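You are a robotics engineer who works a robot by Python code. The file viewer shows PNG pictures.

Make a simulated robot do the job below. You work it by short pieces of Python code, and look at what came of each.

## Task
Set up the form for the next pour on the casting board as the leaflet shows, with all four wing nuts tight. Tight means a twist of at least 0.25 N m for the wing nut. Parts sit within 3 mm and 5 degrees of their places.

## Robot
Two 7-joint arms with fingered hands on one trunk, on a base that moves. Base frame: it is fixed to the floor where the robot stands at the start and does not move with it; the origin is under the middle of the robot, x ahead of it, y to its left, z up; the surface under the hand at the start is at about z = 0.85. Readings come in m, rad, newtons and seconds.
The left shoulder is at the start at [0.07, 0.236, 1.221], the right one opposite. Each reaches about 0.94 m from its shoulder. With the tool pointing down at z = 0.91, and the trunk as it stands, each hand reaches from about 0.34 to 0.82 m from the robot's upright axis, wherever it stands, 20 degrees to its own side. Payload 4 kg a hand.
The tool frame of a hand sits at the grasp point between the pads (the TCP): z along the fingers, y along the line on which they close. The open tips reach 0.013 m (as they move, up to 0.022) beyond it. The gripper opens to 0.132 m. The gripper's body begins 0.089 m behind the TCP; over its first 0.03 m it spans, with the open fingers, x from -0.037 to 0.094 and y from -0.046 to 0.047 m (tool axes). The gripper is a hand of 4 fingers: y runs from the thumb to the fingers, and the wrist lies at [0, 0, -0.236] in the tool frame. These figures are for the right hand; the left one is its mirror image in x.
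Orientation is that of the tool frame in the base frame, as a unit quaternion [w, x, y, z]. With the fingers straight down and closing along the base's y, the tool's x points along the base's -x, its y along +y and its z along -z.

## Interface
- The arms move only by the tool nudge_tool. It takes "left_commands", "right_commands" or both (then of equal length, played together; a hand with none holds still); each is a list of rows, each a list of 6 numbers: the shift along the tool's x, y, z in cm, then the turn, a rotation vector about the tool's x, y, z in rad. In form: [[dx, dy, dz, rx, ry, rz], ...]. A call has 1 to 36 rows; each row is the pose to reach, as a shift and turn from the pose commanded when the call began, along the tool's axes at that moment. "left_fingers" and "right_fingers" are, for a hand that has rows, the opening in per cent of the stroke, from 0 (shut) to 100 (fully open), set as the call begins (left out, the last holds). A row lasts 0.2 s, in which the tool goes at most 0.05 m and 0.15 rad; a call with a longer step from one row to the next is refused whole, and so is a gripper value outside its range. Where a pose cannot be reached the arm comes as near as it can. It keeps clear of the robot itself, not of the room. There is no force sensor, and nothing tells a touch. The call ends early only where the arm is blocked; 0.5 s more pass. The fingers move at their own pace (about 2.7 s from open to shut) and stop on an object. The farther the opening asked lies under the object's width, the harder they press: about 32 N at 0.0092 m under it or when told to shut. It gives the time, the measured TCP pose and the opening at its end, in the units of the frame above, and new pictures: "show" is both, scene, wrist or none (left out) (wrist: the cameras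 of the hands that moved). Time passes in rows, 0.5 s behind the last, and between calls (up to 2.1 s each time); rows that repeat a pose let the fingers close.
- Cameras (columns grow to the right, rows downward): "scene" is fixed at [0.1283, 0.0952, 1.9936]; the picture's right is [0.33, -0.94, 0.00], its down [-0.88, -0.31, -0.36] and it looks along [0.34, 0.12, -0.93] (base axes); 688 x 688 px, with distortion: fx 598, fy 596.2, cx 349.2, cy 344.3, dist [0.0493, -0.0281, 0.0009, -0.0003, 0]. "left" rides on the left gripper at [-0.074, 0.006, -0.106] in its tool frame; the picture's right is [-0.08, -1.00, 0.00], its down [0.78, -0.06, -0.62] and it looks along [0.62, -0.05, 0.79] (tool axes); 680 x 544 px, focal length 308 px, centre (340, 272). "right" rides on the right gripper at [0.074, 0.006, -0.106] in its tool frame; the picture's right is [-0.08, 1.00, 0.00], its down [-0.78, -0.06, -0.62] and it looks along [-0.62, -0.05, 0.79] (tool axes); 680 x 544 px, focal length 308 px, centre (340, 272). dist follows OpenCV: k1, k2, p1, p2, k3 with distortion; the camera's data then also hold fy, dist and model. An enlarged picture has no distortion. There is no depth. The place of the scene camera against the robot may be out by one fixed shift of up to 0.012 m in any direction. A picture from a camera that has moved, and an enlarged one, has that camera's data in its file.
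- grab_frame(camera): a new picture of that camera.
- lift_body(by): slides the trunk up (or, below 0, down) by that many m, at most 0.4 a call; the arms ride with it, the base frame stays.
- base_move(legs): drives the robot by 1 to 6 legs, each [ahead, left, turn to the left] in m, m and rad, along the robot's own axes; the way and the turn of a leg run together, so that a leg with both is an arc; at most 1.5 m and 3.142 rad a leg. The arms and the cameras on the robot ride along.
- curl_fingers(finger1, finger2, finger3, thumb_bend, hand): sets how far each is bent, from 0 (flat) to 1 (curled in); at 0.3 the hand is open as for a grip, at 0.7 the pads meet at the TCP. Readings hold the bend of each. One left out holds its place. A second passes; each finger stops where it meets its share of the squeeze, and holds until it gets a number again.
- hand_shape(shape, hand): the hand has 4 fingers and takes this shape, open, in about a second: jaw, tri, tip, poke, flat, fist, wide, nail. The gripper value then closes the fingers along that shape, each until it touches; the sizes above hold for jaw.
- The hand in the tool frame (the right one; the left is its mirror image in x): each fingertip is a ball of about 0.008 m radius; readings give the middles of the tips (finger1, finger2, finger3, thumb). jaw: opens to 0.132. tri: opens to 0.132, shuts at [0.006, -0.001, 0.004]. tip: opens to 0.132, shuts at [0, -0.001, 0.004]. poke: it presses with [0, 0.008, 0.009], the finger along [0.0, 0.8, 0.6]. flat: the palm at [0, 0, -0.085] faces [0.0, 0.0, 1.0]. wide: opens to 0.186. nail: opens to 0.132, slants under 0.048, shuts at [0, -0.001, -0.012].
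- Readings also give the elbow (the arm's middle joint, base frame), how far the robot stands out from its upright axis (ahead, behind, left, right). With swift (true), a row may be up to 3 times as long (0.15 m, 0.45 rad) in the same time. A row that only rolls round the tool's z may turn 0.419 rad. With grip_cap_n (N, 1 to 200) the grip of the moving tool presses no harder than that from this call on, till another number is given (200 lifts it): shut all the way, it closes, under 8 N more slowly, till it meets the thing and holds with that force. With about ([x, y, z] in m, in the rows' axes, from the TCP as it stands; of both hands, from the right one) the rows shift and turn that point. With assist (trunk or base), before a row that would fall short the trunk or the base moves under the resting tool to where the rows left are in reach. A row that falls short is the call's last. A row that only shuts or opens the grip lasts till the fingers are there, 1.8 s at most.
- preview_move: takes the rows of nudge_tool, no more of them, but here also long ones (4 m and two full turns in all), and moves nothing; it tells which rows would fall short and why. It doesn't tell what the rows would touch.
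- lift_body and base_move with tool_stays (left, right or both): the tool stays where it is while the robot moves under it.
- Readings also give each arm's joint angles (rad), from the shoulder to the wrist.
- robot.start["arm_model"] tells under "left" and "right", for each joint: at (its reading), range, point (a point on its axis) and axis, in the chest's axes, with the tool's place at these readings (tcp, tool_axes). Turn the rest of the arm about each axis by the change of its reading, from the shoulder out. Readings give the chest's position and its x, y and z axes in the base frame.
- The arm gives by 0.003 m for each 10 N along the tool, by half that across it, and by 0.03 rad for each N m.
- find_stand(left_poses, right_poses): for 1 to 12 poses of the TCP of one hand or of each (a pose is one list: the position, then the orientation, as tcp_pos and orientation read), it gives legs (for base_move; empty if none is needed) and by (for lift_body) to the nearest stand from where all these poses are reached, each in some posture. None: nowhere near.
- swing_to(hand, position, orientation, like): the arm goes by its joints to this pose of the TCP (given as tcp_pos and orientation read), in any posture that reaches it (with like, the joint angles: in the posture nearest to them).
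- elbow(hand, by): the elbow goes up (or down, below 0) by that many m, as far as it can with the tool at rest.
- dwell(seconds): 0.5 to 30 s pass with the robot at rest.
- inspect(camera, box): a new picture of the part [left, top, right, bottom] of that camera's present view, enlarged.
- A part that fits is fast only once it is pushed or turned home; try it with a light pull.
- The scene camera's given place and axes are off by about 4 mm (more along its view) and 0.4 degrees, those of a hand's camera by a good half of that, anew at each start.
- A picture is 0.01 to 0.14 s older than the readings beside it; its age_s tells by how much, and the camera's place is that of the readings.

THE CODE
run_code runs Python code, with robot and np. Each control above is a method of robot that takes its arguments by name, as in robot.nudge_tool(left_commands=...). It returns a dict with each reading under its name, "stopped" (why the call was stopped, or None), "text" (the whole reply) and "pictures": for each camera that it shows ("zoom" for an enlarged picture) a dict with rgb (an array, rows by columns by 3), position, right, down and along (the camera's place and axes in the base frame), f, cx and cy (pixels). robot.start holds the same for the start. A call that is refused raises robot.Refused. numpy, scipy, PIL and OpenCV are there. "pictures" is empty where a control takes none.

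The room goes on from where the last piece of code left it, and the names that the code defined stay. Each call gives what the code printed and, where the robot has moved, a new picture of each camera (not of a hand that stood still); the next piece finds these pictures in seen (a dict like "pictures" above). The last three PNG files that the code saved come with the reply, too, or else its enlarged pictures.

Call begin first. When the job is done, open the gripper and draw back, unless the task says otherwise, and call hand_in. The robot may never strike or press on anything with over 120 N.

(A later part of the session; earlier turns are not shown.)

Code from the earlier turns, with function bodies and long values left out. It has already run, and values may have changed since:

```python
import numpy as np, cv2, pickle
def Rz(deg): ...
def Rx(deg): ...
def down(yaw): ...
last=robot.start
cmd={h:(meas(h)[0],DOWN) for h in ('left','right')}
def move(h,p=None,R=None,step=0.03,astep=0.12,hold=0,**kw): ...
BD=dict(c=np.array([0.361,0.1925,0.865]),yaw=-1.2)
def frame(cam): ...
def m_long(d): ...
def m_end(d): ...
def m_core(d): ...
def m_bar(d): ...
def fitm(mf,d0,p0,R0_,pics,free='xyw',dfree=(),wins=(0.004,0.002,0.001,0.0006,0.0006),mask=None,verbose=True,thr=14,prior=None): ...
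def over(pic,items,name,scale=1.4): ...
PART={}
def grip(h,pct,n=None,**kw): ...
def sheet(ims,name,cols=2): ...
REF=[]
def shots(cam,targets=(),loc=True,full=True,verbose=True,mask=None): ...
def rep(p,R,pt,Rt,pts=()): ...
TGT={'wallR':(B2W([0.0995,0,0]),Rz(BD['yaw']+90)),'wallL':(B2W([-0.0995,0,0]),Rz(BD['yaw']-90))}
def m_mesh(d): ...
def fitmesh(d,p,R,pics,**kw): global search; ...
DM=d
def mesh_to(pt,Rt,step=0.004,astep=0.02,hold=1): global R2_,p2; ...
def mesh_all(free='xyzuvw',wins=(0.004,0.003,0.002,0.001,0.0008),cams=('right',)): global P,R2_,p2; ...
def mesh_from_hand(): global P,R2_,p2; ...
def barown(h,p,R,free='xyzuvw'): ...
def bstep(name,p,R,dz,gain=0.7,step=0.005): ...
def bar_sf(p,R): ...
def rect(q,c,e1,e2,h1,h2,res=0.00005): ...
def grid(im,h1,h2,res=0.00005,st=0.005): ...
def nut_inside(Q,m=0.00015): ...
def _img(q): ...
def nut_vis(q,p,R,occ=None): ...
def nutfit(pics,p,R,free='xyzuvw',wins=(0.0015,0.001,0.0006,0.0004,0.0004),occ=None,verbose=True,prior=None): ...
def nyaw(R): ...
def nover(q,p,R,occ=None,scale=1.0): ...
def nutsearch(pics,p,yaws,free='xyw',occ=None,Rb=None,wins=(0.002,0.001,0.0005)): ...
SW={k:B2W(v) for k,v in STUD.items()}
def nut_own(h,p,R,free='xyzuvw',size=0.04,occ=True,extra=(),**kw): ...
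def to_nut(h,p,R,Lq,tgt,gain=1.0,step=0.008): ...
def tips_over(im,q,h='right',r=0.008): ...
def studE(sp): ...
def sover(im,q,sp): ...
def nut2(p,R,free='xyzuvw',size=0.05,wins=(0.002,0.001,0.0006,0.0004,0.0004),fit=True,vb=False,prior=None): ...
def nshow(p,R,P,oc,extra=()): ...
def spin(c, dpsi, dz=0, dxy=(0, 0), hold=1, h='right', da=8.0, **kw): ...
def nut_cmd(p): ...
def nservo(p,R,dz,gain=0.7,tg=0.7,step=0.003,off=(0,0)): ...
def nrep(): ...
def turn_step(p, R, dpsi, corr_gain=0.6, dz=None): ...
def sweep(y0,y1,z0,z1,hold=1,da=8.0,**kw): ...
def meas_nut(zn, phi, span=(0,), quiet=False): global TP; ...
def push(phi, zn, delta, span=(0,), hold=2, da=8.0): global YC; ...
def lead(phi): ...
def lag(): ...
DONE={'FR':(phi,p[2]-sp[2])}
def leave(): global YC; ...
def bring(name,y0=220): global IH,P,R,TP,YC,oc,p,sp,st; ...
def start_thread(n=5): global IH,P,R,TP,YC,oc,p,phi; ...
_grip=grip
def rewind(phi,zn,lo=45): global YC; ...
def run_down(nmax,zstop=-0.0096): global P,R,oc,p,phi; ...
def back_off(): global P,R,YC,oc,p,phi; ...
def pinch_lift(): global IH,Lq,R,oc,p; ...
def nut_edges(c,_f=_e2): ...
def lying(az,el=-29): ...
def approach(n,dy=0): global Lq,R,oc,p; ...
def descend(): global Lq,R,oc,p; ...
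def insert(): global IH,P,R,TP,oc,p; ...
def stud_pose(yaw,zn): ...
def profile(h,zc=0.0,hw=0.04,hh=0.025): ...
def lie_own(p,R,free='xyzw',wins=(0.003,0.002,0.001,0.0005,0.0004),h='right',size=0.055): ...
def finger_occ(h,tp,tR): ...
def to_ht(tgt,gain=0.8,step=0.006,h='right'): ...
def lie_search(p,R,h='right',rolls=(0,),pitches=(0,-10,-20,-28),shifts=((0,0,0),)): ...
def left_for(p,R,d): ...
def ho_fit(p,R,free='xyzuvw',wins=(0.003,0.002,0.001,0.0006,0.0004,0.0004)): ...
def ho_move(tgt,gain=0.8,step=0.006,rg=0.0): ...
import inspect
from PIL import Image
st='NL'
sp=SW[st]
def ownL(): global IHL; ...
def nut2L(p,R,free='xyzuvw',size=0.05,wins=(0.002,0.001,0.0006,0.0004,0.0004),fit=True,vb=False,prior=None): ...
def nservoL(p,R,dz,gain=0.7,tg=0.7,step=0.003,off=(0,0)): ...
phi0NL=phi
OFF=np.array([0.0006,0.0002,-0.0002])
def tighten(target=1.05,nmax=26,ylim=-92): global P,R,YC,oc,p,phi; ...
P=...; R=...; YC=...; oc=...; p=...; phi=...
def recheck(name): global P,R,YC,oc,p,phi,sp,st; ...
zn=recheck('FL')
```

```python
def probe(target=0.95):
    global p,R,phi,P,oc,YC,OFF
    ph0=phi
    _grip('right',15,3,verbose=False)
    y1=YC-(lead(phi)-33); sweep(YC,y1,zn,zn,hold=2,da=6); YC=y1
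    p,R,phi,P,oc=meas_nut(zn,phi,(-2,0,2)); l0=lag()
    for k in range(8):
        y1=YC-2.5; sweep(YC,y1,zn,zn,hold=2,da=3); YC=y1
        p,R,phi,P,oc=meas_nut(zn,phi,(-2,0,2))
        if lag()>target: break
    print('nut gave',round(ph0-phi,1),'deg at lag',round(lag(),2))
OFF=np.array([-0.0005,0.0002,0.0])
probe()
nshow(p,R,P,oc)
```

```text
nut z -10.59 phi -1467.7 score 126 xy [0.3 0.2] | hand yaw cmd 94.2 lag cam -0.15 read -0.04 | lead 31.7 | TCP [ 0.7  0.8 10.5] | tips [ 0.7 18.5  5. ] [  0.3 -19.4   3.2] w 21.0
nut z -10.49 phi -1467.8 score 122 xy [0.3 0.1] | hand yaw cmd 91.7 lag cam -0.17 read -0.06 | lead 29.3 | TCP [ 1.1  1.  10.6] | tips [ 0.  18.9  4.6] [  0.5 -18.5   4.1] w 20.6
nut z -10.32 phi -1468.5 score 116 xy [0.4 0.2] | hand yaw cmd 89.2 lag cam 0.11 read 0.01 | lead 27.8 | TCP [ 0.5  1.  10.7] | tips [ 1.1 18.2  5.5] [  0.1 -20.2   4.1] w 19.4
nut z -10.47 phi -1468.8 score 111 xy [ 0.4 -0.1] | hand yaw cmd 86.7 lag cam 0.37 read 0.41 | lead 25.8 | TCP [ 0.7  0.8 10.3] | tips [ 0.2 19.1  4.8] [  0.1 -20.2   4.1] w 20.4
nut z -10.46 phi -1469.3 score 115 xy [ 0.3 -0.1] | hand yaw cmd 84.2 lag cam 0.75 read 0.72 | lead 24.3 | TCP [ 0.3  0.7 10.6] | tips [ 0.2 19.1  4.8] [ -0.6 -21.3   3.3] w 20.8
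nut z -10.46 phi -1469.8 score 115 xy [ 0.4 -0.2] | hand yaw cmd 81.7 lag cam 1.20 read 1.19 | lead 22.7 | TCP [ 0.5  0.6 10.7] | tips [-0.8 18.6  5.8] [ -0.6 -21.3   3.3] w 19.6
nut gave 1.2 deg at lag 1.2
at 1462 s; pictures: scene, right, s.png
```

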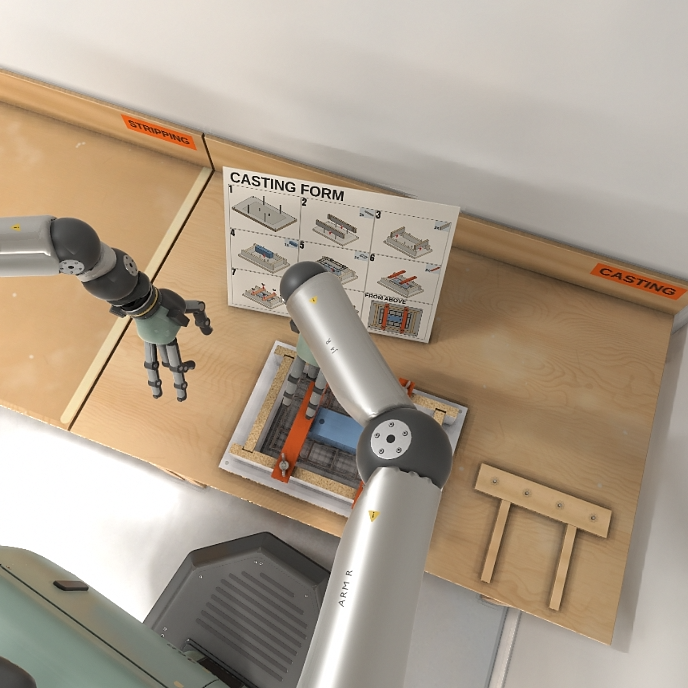

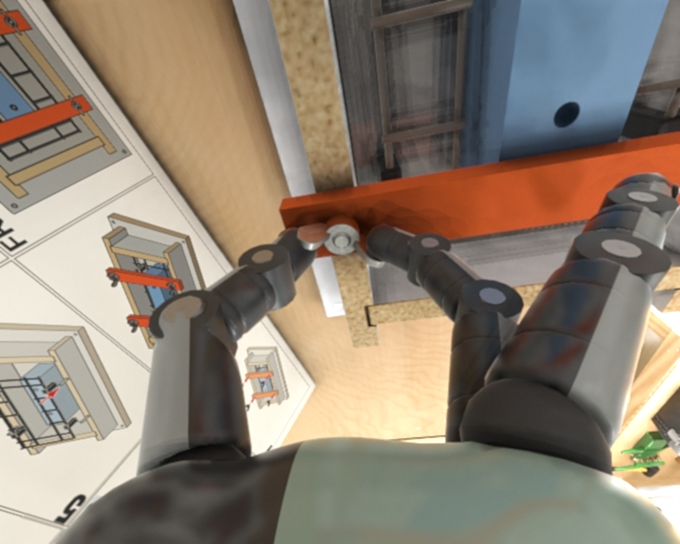

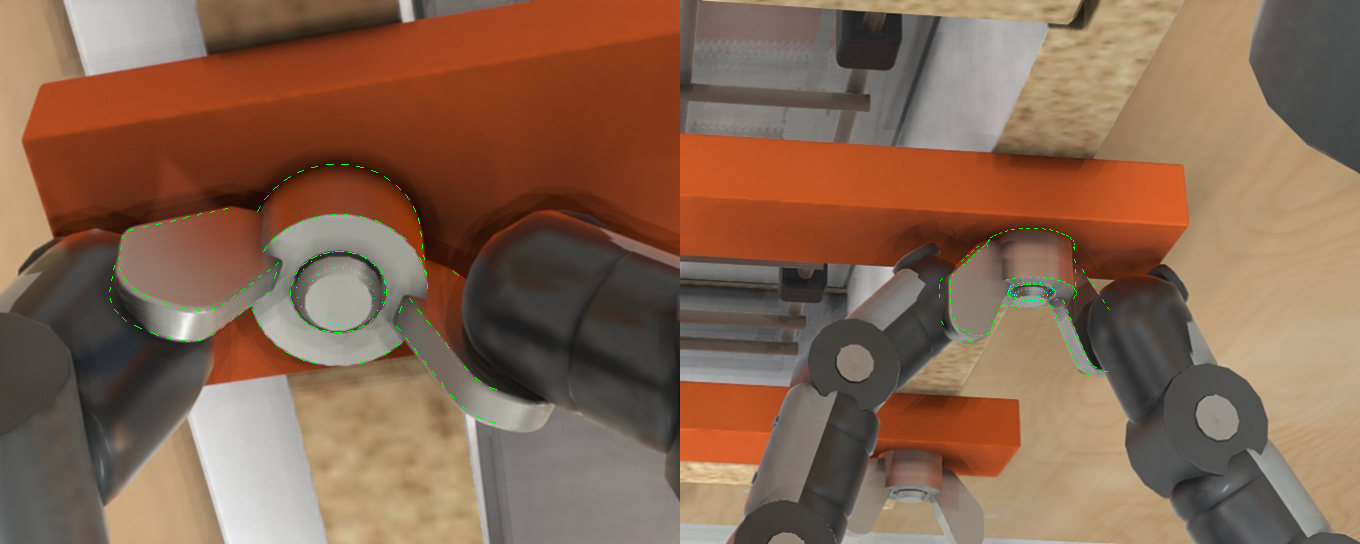

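```python
back_off(); leave()
zn=recheck('FR'); print(DONE['FR'],last['right_elbow'])
nshow(p,R,P,oc)
```

```text
nut z -10.19 phi -1469.7 score 102 xy [0.4 0.1] | hand yaw cmd 108.7 lag cam 0.03 read 0.13 | lead 48.4 | TCP [0.1 1.  9.1] | tips [-0.5 17.6  4.8] [  0.3 -18.5   3.4] w 19.0
nut moved by 0.1
right at [0.4581 0.2664 0.9522] err mm [-0.6  1.  -0.7] deg [ 0.03 -0.16  0.29] w 0.0492
right at [0.455  0.1155 0.9531] err mm [-1.   0.3 -0.1] deg [-0.07  0.15  0.18] w 0.053
nut z -10.33 phi -1279.1 score 105 xy [0.8 0.1] | hand yaw cmd 140.6 lag cam 0.14 read 0.18 | lead 69.8 | TCP [ 0.6  1.  10.7] | tips [ 0.  34.   5.1] [  0.7 -36.    4.2] w 53.0
(-1279.4437343645775, np.float64(-0.010726489792844407)) [0.2365, -0.0266, 1.4051]
at 1475 s; pictures: scene, right, s.png
```

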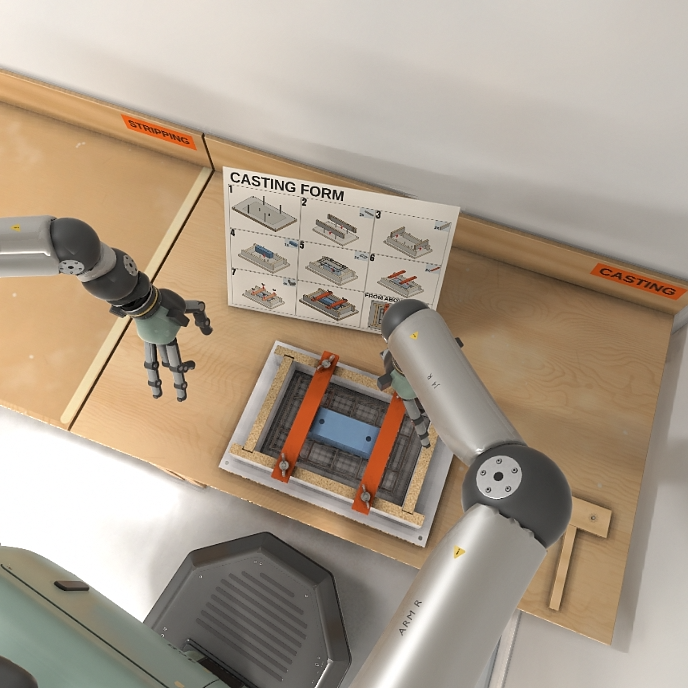

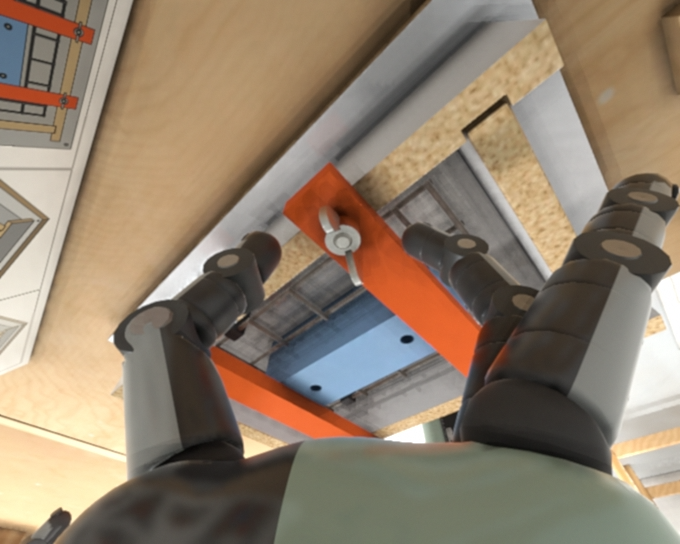

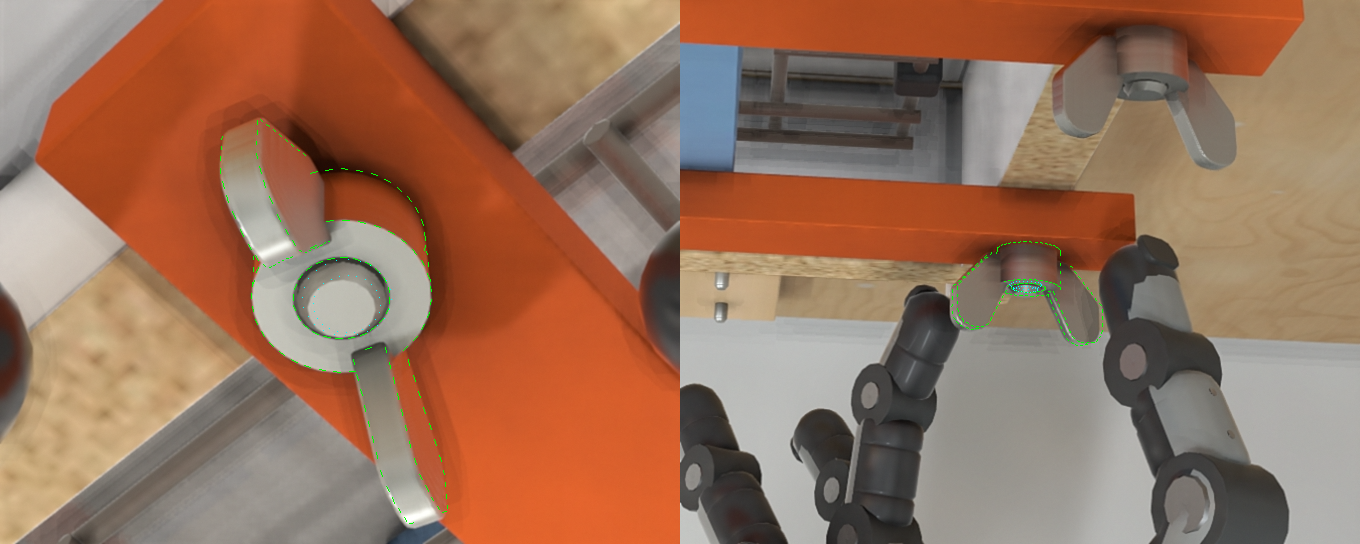

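```python
OFF=np.array([0.0003,0.0005,0.0])
probe()
back_off()
nshow(p,R,P,oc)
leave()
```

```text
nut z -10.19 phi -1279.3 score 116 xy [0.3 0.5] | hand yaw cmd 103.8 lag cam 0.05 read 0.18 | lead 33.1 | TCP [ 0.7  0.9 10.6] | tips [ 0.6 17.4  4.8] [ -0.3 -19.6   2.2] w 20.7
nut z -10.14 phi -1279.4 score 128 xy [0.2 0.5] | hand yaw cmd 101.3 lag cam 0.14 read 0.31 | lead 30.8 | TCP [ 0.3  1.2 10.5] | tips [ 0.  18.1  6. ] [  0.2 -20.    4.2] w 17.5
nut z -10.05 phi -1279.7 score 112 xy [0.5 0.2] | hand yaw cmd 98.8 lag cam 0.31 read 0.29 | lead 28.8 | TCP [ 0.4  1.1 10. ] | tips [ 0.  18.3  5. ] [  0.2 -20.    4.2] w 20.9
nut z -10.20 phi -1279.4 score 111 xy [ 0.4 -0.1] | hand yaw cmd 96.3 lag cam 0.50 read 0.60 | lead 26.2 | TCP [ 0.3  0.8 10.2] | tips [ 0.  18.3  5. ] [  0.2 -20.    4.2] w 21.4
nut z -10.14 phi -1280.2 score 112 xy [0.4 0.1] | hand yaw cmd 93.8 lag cam 0.84 read 0.83 | lead 24.9 | TCP [ 0.6  0.8 10.7] | tips [ 0.2 19.   5.6] [  0.2 -20.    4.2] w 20.1
nut z -10.11 phi -1280.2 score 112 xy [ 0.4 -0. ] | hand yaw cmd 91.3 lag cam 1.29 read 1.30 | lead 22.8 | TCP [ 0.4  0.7 11.2] | tips [ 0.2 19.   5.6] [  0.2 -20.    4.2] w 19.0
nut gave 1.1 deg at lag 1.29
nut z -10.18 phi -1280.2 score 101 xy [0.6 0.1] | hand yaw cmd 118.3 lag cam 0.18 read 0.27 | lead 48.6 | TCP [ 0.7 -0.2 11.5] | tips [-0.4 17.4  4.7] [  0.1 -20.1   4.7] w 18.5
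nut moved by 0.0
right at [0.456  0.1145 0.9521] err mm [ 0.9 -0.5 -1.2] deg [-0.1   0.06  0.37] w 0.0491
at 1491 s; pictures: scene, right, s.png
```

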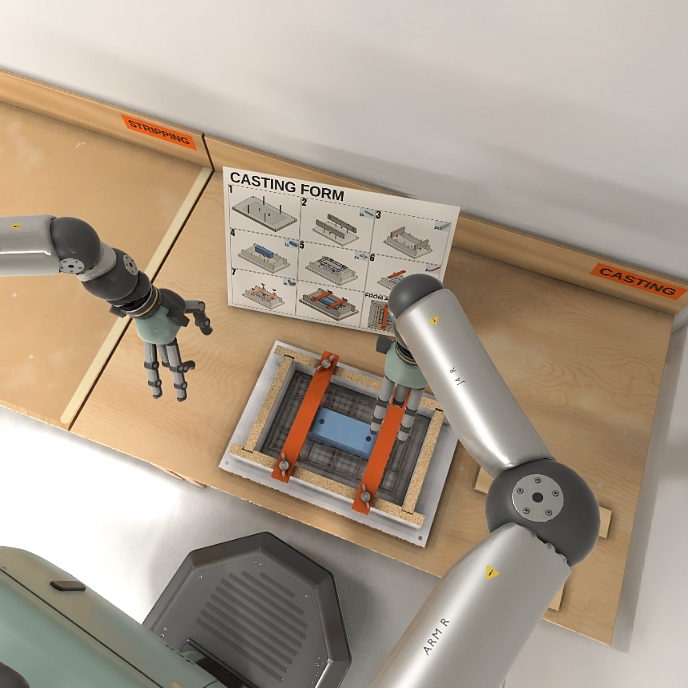

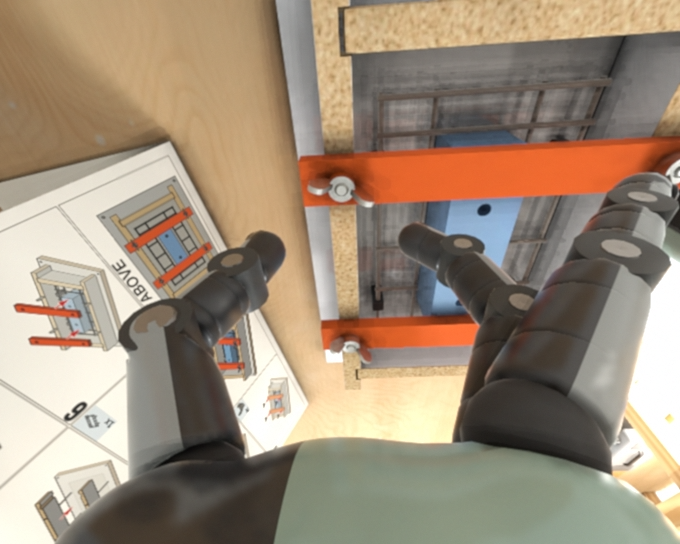

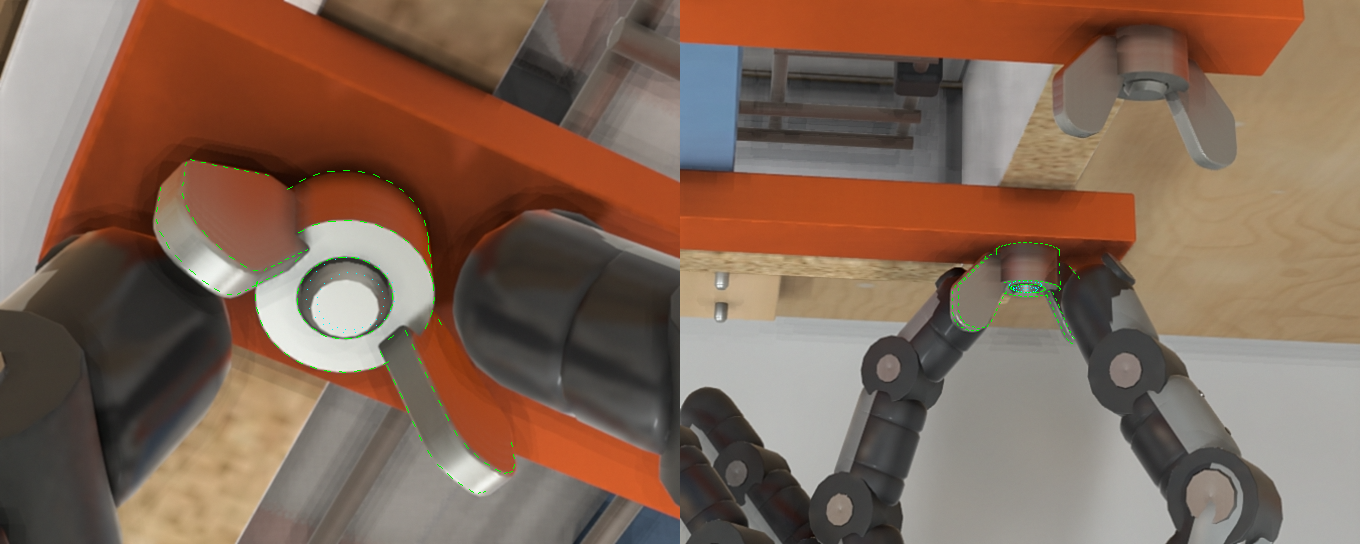

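```python
def s_(v):
    try: return (np.round(v[0],4).tolist(), np.round(v[1].as_euler('xyz',degrees=True),1).tolist())
    except Exception: return str(v)[:150]
print({k:s_(v) for k,v in TGT.items()}); print({k:s_(v) for k,v in PART.items()}); print(len(REF))
move('right',[0.36,0.06,1.07],Rx(-12)*down(90),step=0.025,hold=1)
move('left',[0.36,0.40,1.05],Rx(5)*down(90),step=0.025,hold=1)
Image.fromarray(frame('right')['rgb']).save('a.png')
```

```text
{'wallR': ([0.4572, 0.1908, 0.8669], [0.0, 0.0, 88.9]), 'wallL': ([0.2582, 0.1945, 0.8669], [0.0, 0.0, -91.1]), 'endF': ([0.355, 0.0433, 0.8669], [0.0, 0.0, -1.1]), 'endN': ([0.3604, 0.3421, 0.8669], [0.0, 0.0, -1.1]), 'core': ([0.3577, 0.1926, 0.8669], [0.0, 0.0, -91.1]), 'mesh': ([0.3577, 0.1926, 0.8669], [0.0, 0.0, 88.9]), 'barR': ([0.3563, 0.1177, 0.9209], [0.0, 0.0, -1.1]), 'barL': ([0.3591, 0.2676, 0.9209], [0.0, 0.0, -1.1])}
{'wallL': '(array([0.36  , 0.0187, 0.054 , 0.0047, 0.1396, 0.1596, 0.0058]), array([0.2573, 0.1947, 0.8671]), Rotation.from_matrix(array([[-0.019 ,  0.9998,  0. ', 'endF': '(array([0.1904, 0.0187, 0.0535]), array([0.355 , 0.0433, 0.8669]), Rotation.from_matrix(array([[ 0.9998,  0.0189,  0.    ],\n                          ', 'endN': '(array([0.1886, 0.0188, 0.0536]), array([0.3604, 0.3421, 0.8669]), Rotation.from_matrix(array([[ 0.9998,  0.0189,  0.    ],\n                          ', 'core': '(array([0.1696, 0.0498, 0.0539, 0.    , 0.    , 0.0049]), array([0.3575, 0.1927, 0.8669]), Rotation.from_matrix(array([[-0.02  ,  0.9998,  0.    ],\n  ', 'wallR': '(array([0.36  , 0.0187, 0.054 , 0.0047, 0.1396, 0.1596, 0.0058]), array([0.458 , 0.1908, 0.8672]), Rotation.from_matrix(array([[ 0.0169, -0.9999,  0. ', 'barL': '(array([0.25  , 0.03  , 0.012 , 0.005 , 0.0996]), array([0.36  , 0.2671, 0.9215]),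 Rotation.from_matrix(array([[ 0.9998,  0.0179,  0.0007],\n          ', 'barR': '(array([0.25  , 0.03  , 0.012 , 0.005 , 0.0996]), array([0.3561, 0.117 , 0.9216]), Rotation.from_matrix(array([[ 0.9998,  0.0173,  0.0003],\n          '}
3
right at [0.3587 0.0593 1.0707] err mm [-1.3 -0.7  0.7] deg [-0.02  0.    0.  ] w 0.0492
left at [0.3606 0.3975 1.0493] err mm [ 0.6 -2.5 -0.7] deg [0.11 0.08 0.  ] w 0.052
at 1495 s; pictures: scene, right, left, a.png
```

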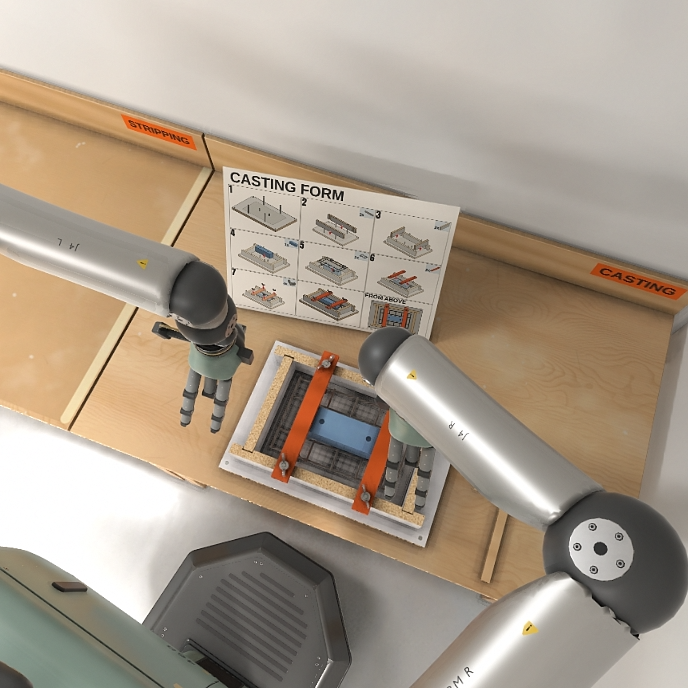

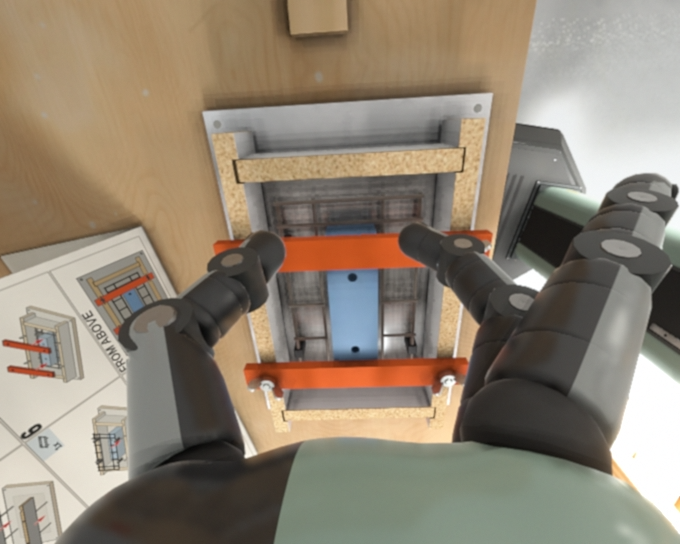

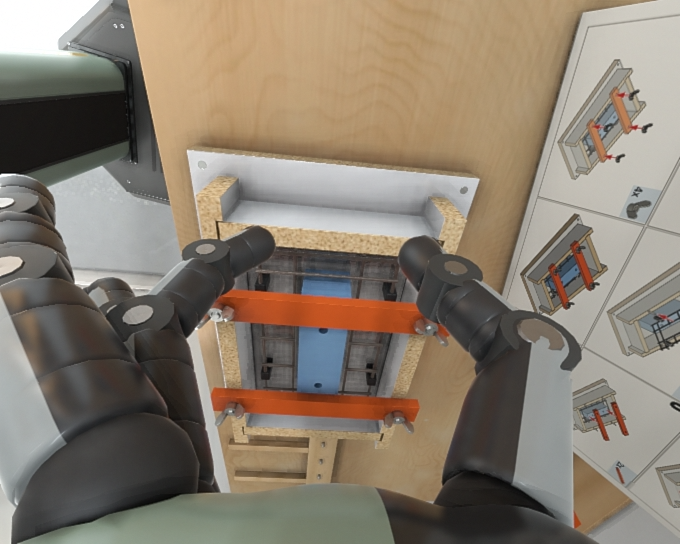

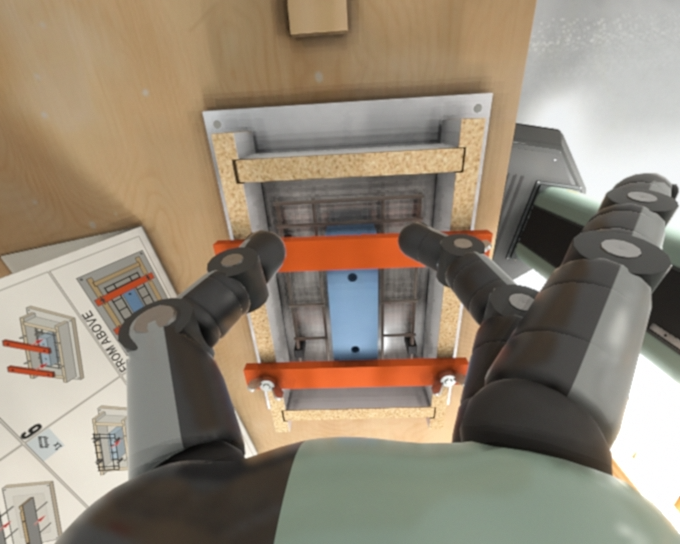

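```python
print(PART.keys(), last['right_elbow'])
c=np.array(BD['c'])
def tg(lst): return [(c+Rz(BD['yaw']).apply(v),s) for v,s in lst]
Rr=shots('right',tg([([0,-0.14,0.04],0.26),([0,0,0.04],0.2),([0,0.1,0.05],0.28)]))
Ll=shots('left',tg([([0,0.14,0.04],0.26),([0,0,0.04],0.2),([0,-0.1,0.05],0.28)]))
PP=Rr[1:]+Ll[1:]
MF={'wallL':m_long,'wallR':m_long,'endF':m_end,'endN':m_end,'core':m_core,'barL':m_bar,'barR':m_bar}
FIN={}
for k,mf in MF.items():
    d,p_,R_=PART[k]
    d,p_,R_=fitm(mf,d,p_,R_,PP,free='xyzuvw' if k!='core' else 'xyzw',wins=(0.002,0.001,0.0006,0.0006),verbose=False)
    FIN[k]=(d,p_,R_); print(k,end=' '); rep(p_,R_,*TGT[k])
if 'mesh' in PART:
    d,p_,R_=PART['mesh']
    d,p_,R_=fitmesh(d,p_,R_,PP,free='xyzw',wins=(0.002,0.001,0.0006,0.0006)); FIN['mesh']=(d,p_,R_); print('mesh',end=' '); rep(p_,R_,*TGT['mesh'])
items=[(MF.get(k,m_mesh)(v[0]),v[1],v[2]) for k,v in FIN.items()]
sheet([over(q,items,'t.png',1.0) for q in (Rr[1],Rr[2],Ll[1],Ll[2])],'s.png')
```

```text
dict_keys(['wallL', 'endF', 'endN', 'core', 'wallR', 'barL', 'barR']) [0.198, -0.0816, 1.497]
loc right [-0.21 -1.53  0.89] [-0.006  0.013 -0.036] inl 437 624 sd [0.14 0.14 0.09]
loc left [-0.55  0.11 -0.63] [-0.017  0.052  0.055] inl 446 637 sd [0.11 0.11 0.12]
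wallL off mm [-0.65 -1.07 -1.21] deg [-0.36 -0.83  0.09] []
wallR off mm [ 0.3  -0.63  0.08] deg [0.03 0.4  0.02] []
endF off mm [-0.58 -0.64 -0.68] deg [ 0.23  0.12 -0.23] []
endN off mm [-0.25 -1.04  0.54] deg [-0.83  0.02  0.02] []
core off mm [-0.23  0.03  0.11] deg [ 0.    0.   -0.06] []
barL off mm [0.8  0.4  0.84] deg [ 2.28  0.02 -0.27] []
barR off mm [-0.1   0.57  0.16] deg [ 1.6   0.11 -0.48] []
at 1495 s; pictures: t.png, s.png
```

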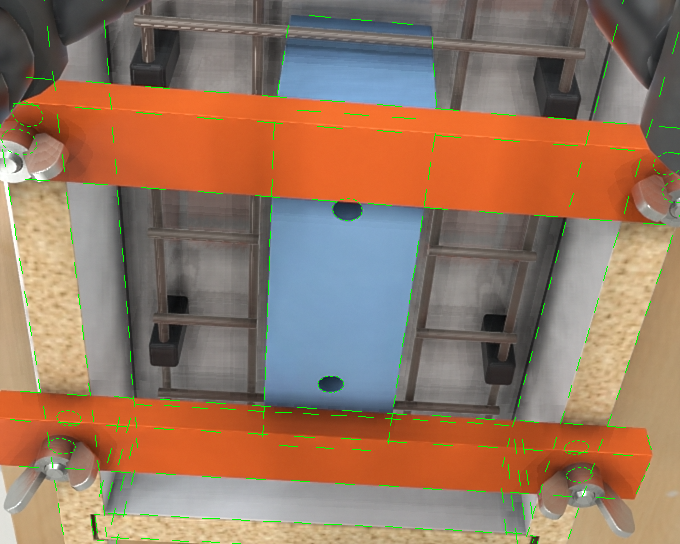

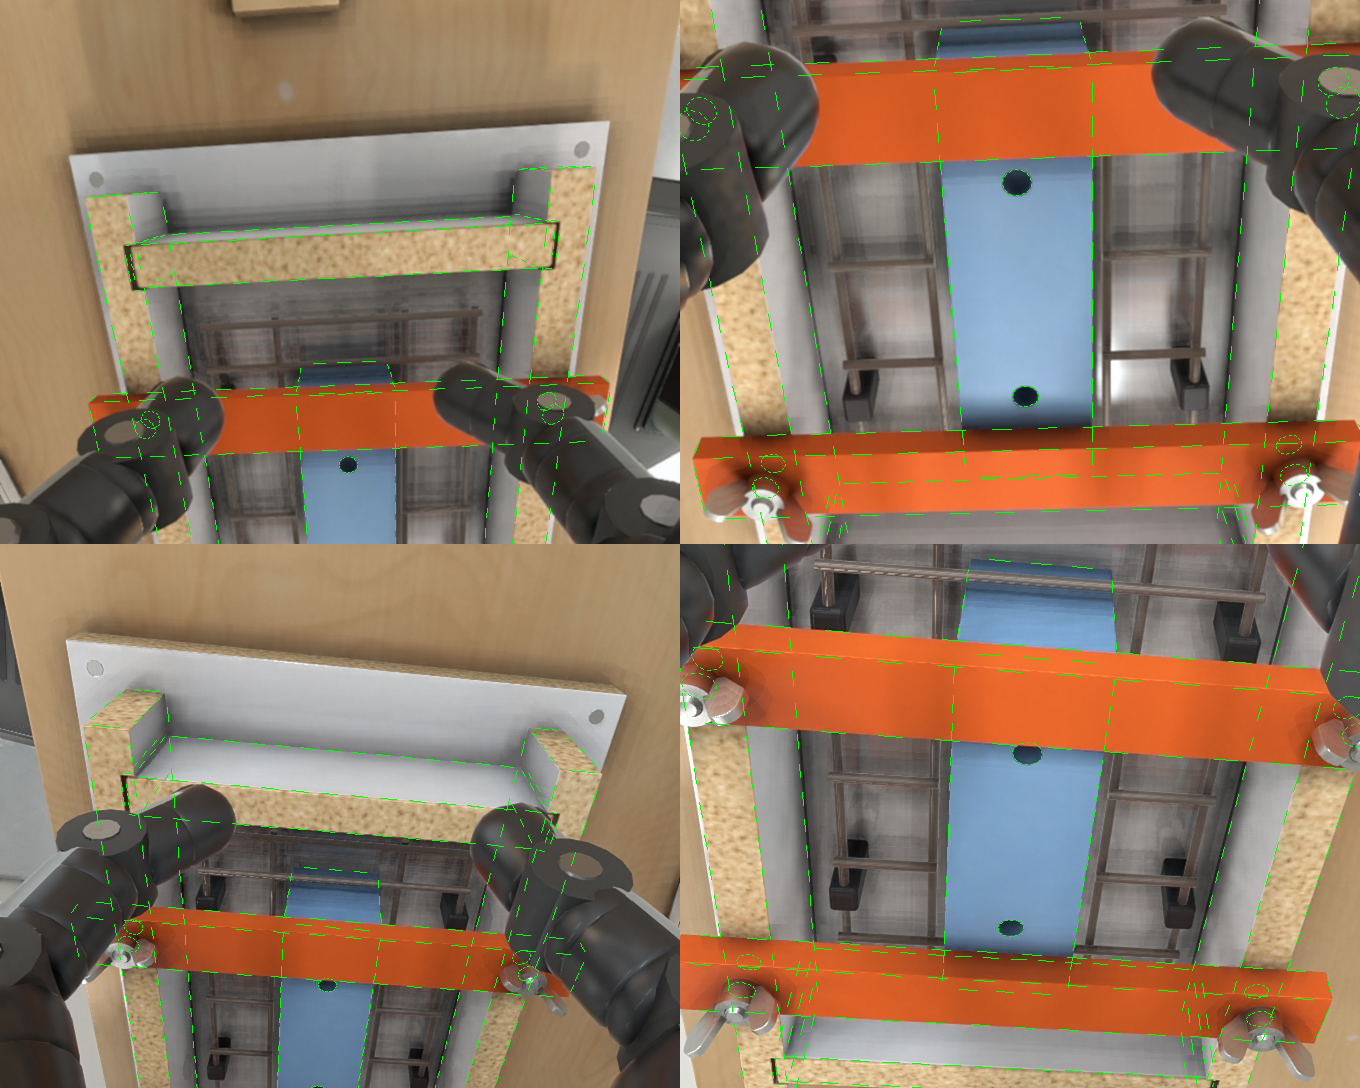

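```python
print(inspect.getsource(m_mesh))
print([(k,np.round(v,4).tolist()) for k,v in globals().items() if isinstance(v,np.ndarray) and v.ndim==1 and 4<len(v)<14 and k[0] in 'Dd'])
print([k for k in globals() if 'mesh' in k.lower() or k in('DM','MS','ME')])
z=robot.inspect(camera='scene',box=[222,262,442,350])['pictures']['zoom']['rgb']; Image.fromarray(z).save('a.png')
```

```text
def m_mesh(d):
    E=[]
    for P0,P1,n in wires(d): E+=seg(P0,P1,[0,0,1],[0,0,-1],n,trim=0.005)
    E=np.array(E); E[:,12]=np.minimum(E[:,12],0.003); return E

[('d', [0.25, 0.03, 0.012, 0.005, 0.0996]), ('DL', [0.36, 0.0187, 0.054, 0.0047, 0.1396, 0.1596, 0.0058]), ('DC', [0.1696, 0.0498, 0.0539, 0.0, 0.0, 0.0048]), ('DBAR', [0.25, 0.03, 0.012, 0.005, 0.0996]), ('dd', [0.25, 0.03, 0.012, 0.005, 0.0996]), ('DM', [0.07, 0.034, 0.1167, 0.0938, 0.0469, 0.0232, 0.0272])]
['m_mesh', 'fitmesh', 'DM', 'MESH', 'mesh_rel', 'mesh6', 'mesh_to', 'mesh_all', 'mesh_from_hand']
at 1495 s; pictures: a.png
```

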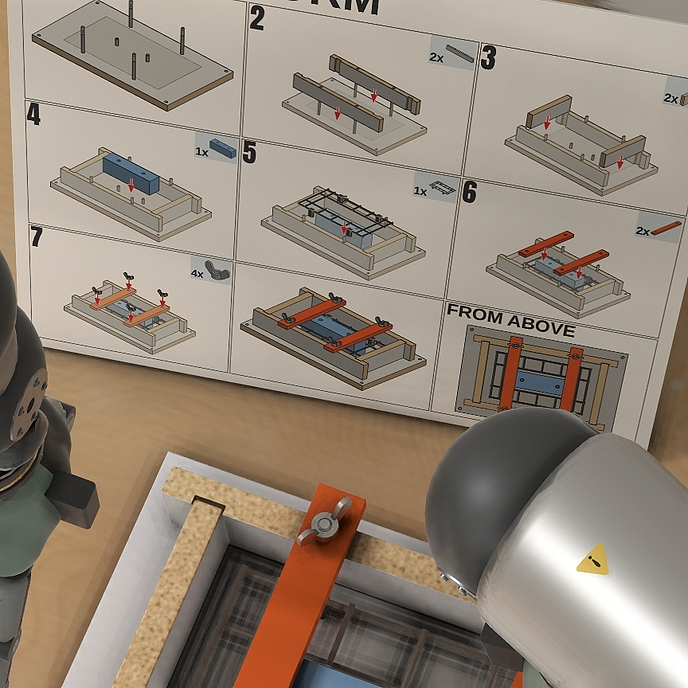

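```python
d,p_,R_=fitmesh(DM,TGT['mesh'][0],TGT['mesh'][1],PP,free='xyzw',wins=(0.003,0.002,0.001,0.0006,0.0006)); print('mesh',end=' '); rep(p_,R_,*TGT['mesh'])
sheet([over(q,[(m_mesh(d),p_,R_)],'t.png',1.0) for q in (Rr[2],Ll[2])],'s.png')
```

```text
fit p [0.3583 0.1941 0.8668] eul [ 0.    0.   89.18] d  inl [(17, 28), (21, 40), (13, 27), (19, 31), (43, 63), (26, 41)] sd [0.05 0.09 0.08 0.07]
mesh off mm [ 0.58  1.5  -0.07] deg [0.   0.   0.26] []
at 1495 s; pictures: t.png, s.png
```

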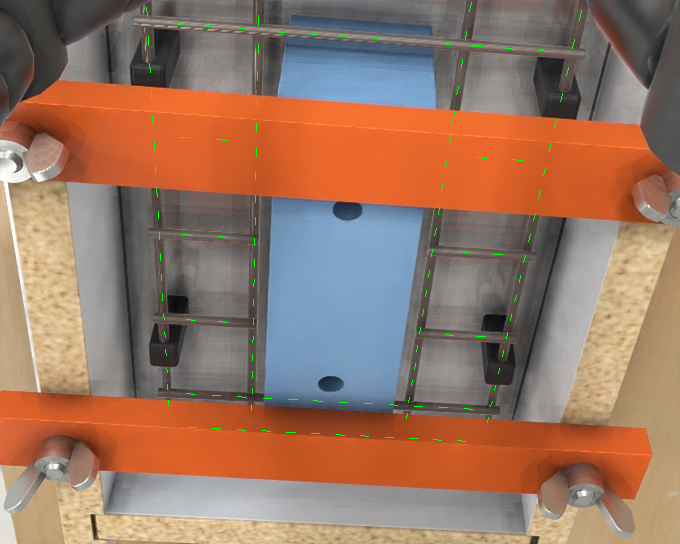

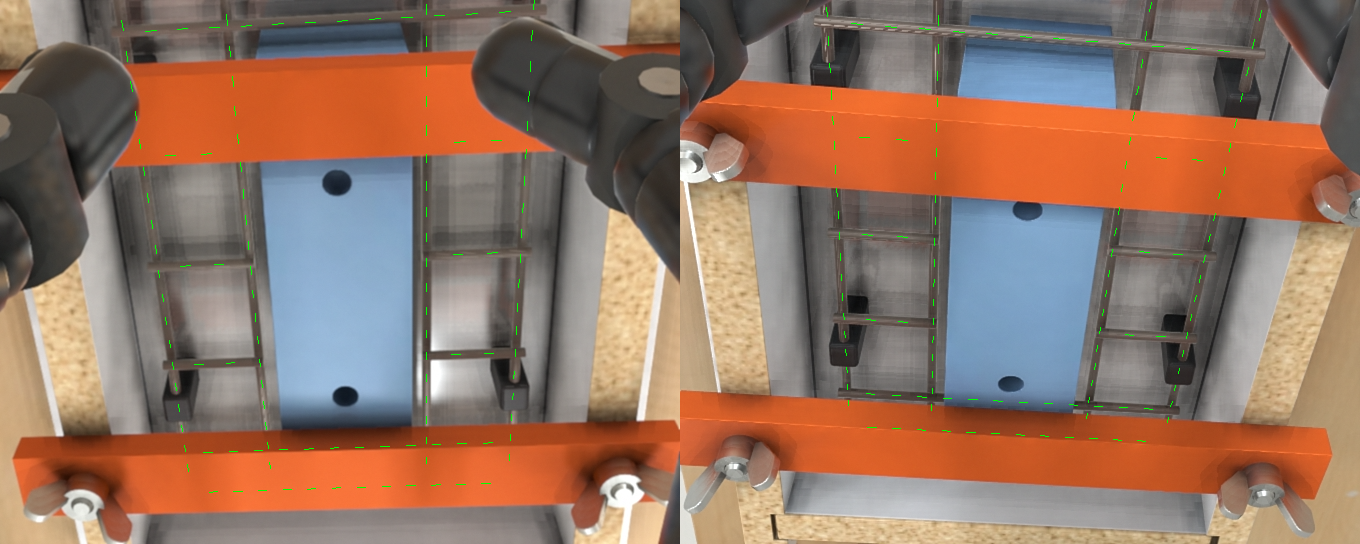

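```python
move('left',[0.31,0.54,1.12],down(90),step=0.025,hold=1,fingers=100,grip_cap_n=200)
move('right',[0.32,-0.07,1.10],Rx(10)*down(90),step=0.025,hold=1,fingers=100,grip_cap_n=200)
grip('right',100,4,verbose=False)
print(last['right_elbow'],last['left_gripper_width'],last['right_gripper_width'],last['stopped'])
z=robot.inspect(camera='scene',box=[205,300,485,580])['pictures']['zoom']['rgb']; Image.fromarray(z).save('a.png')
Image.fromarray(robot.start['pictures']['scene']['rgb']).save('b.png')
```

```text
left at [0.3089 0.5389 1.1195] err mm [-1.1 -1.1 -0.5] deg [ 0.08 -0.08 -0.16] w 0.1321
right at [ 0.3201 -0.071   1.0983] err mm [ 0.1 -1.  -1.7] deg [ 0.07 -0.18  0.15] w 0.1312
[0.0568, -0.2319, 1.4862] 0.1321 0.1315 None
at 1500 s; pictures: scene, right, left, a.png, b.png
```

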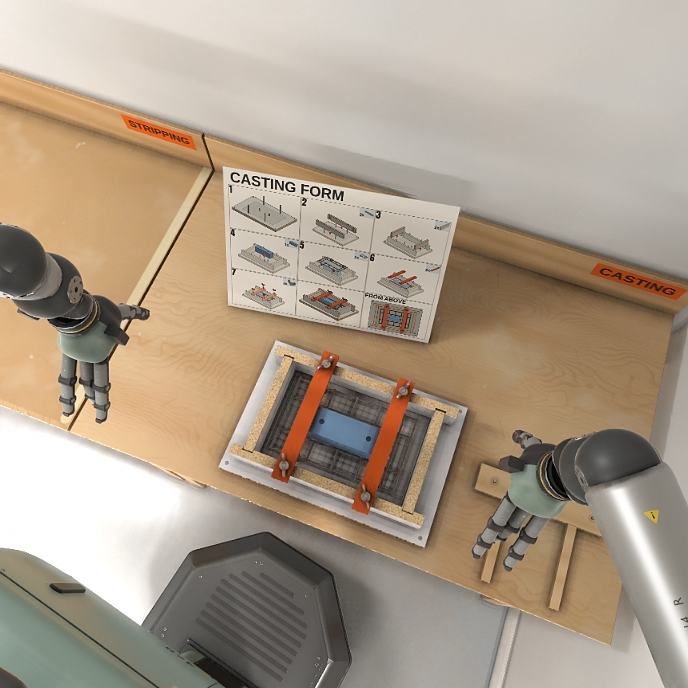

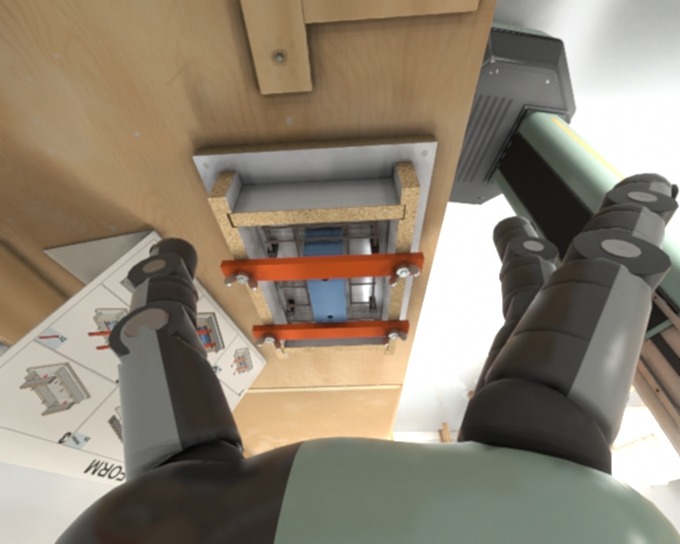

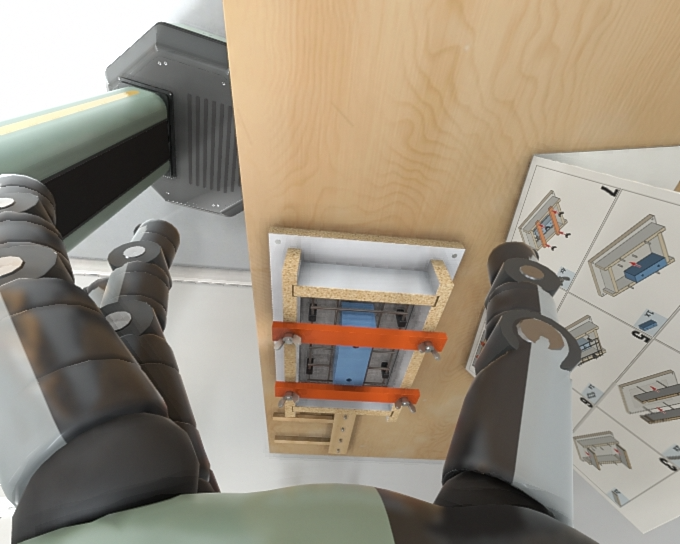

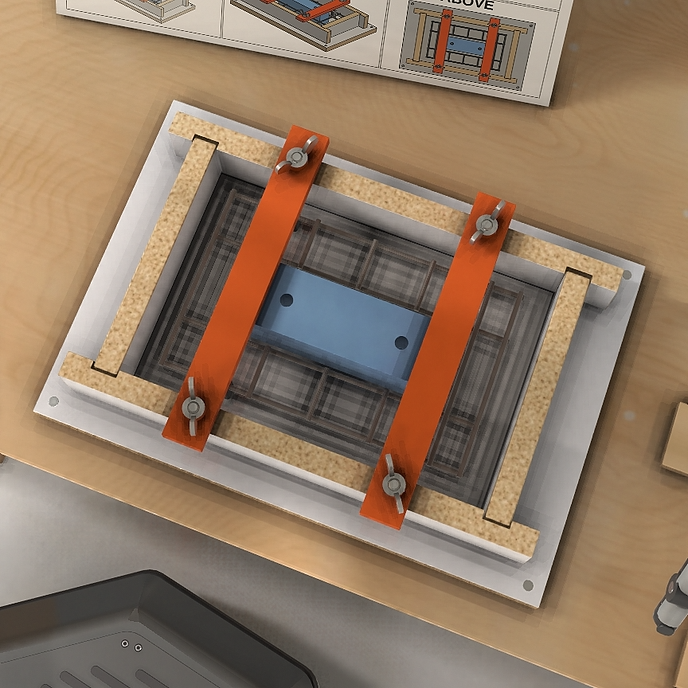

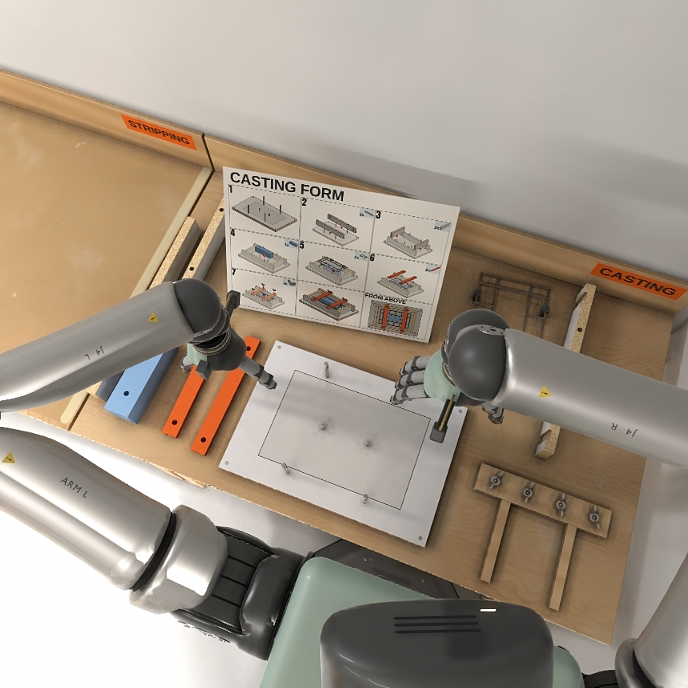

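Request:
hand_in()

```text
Handed in.
```

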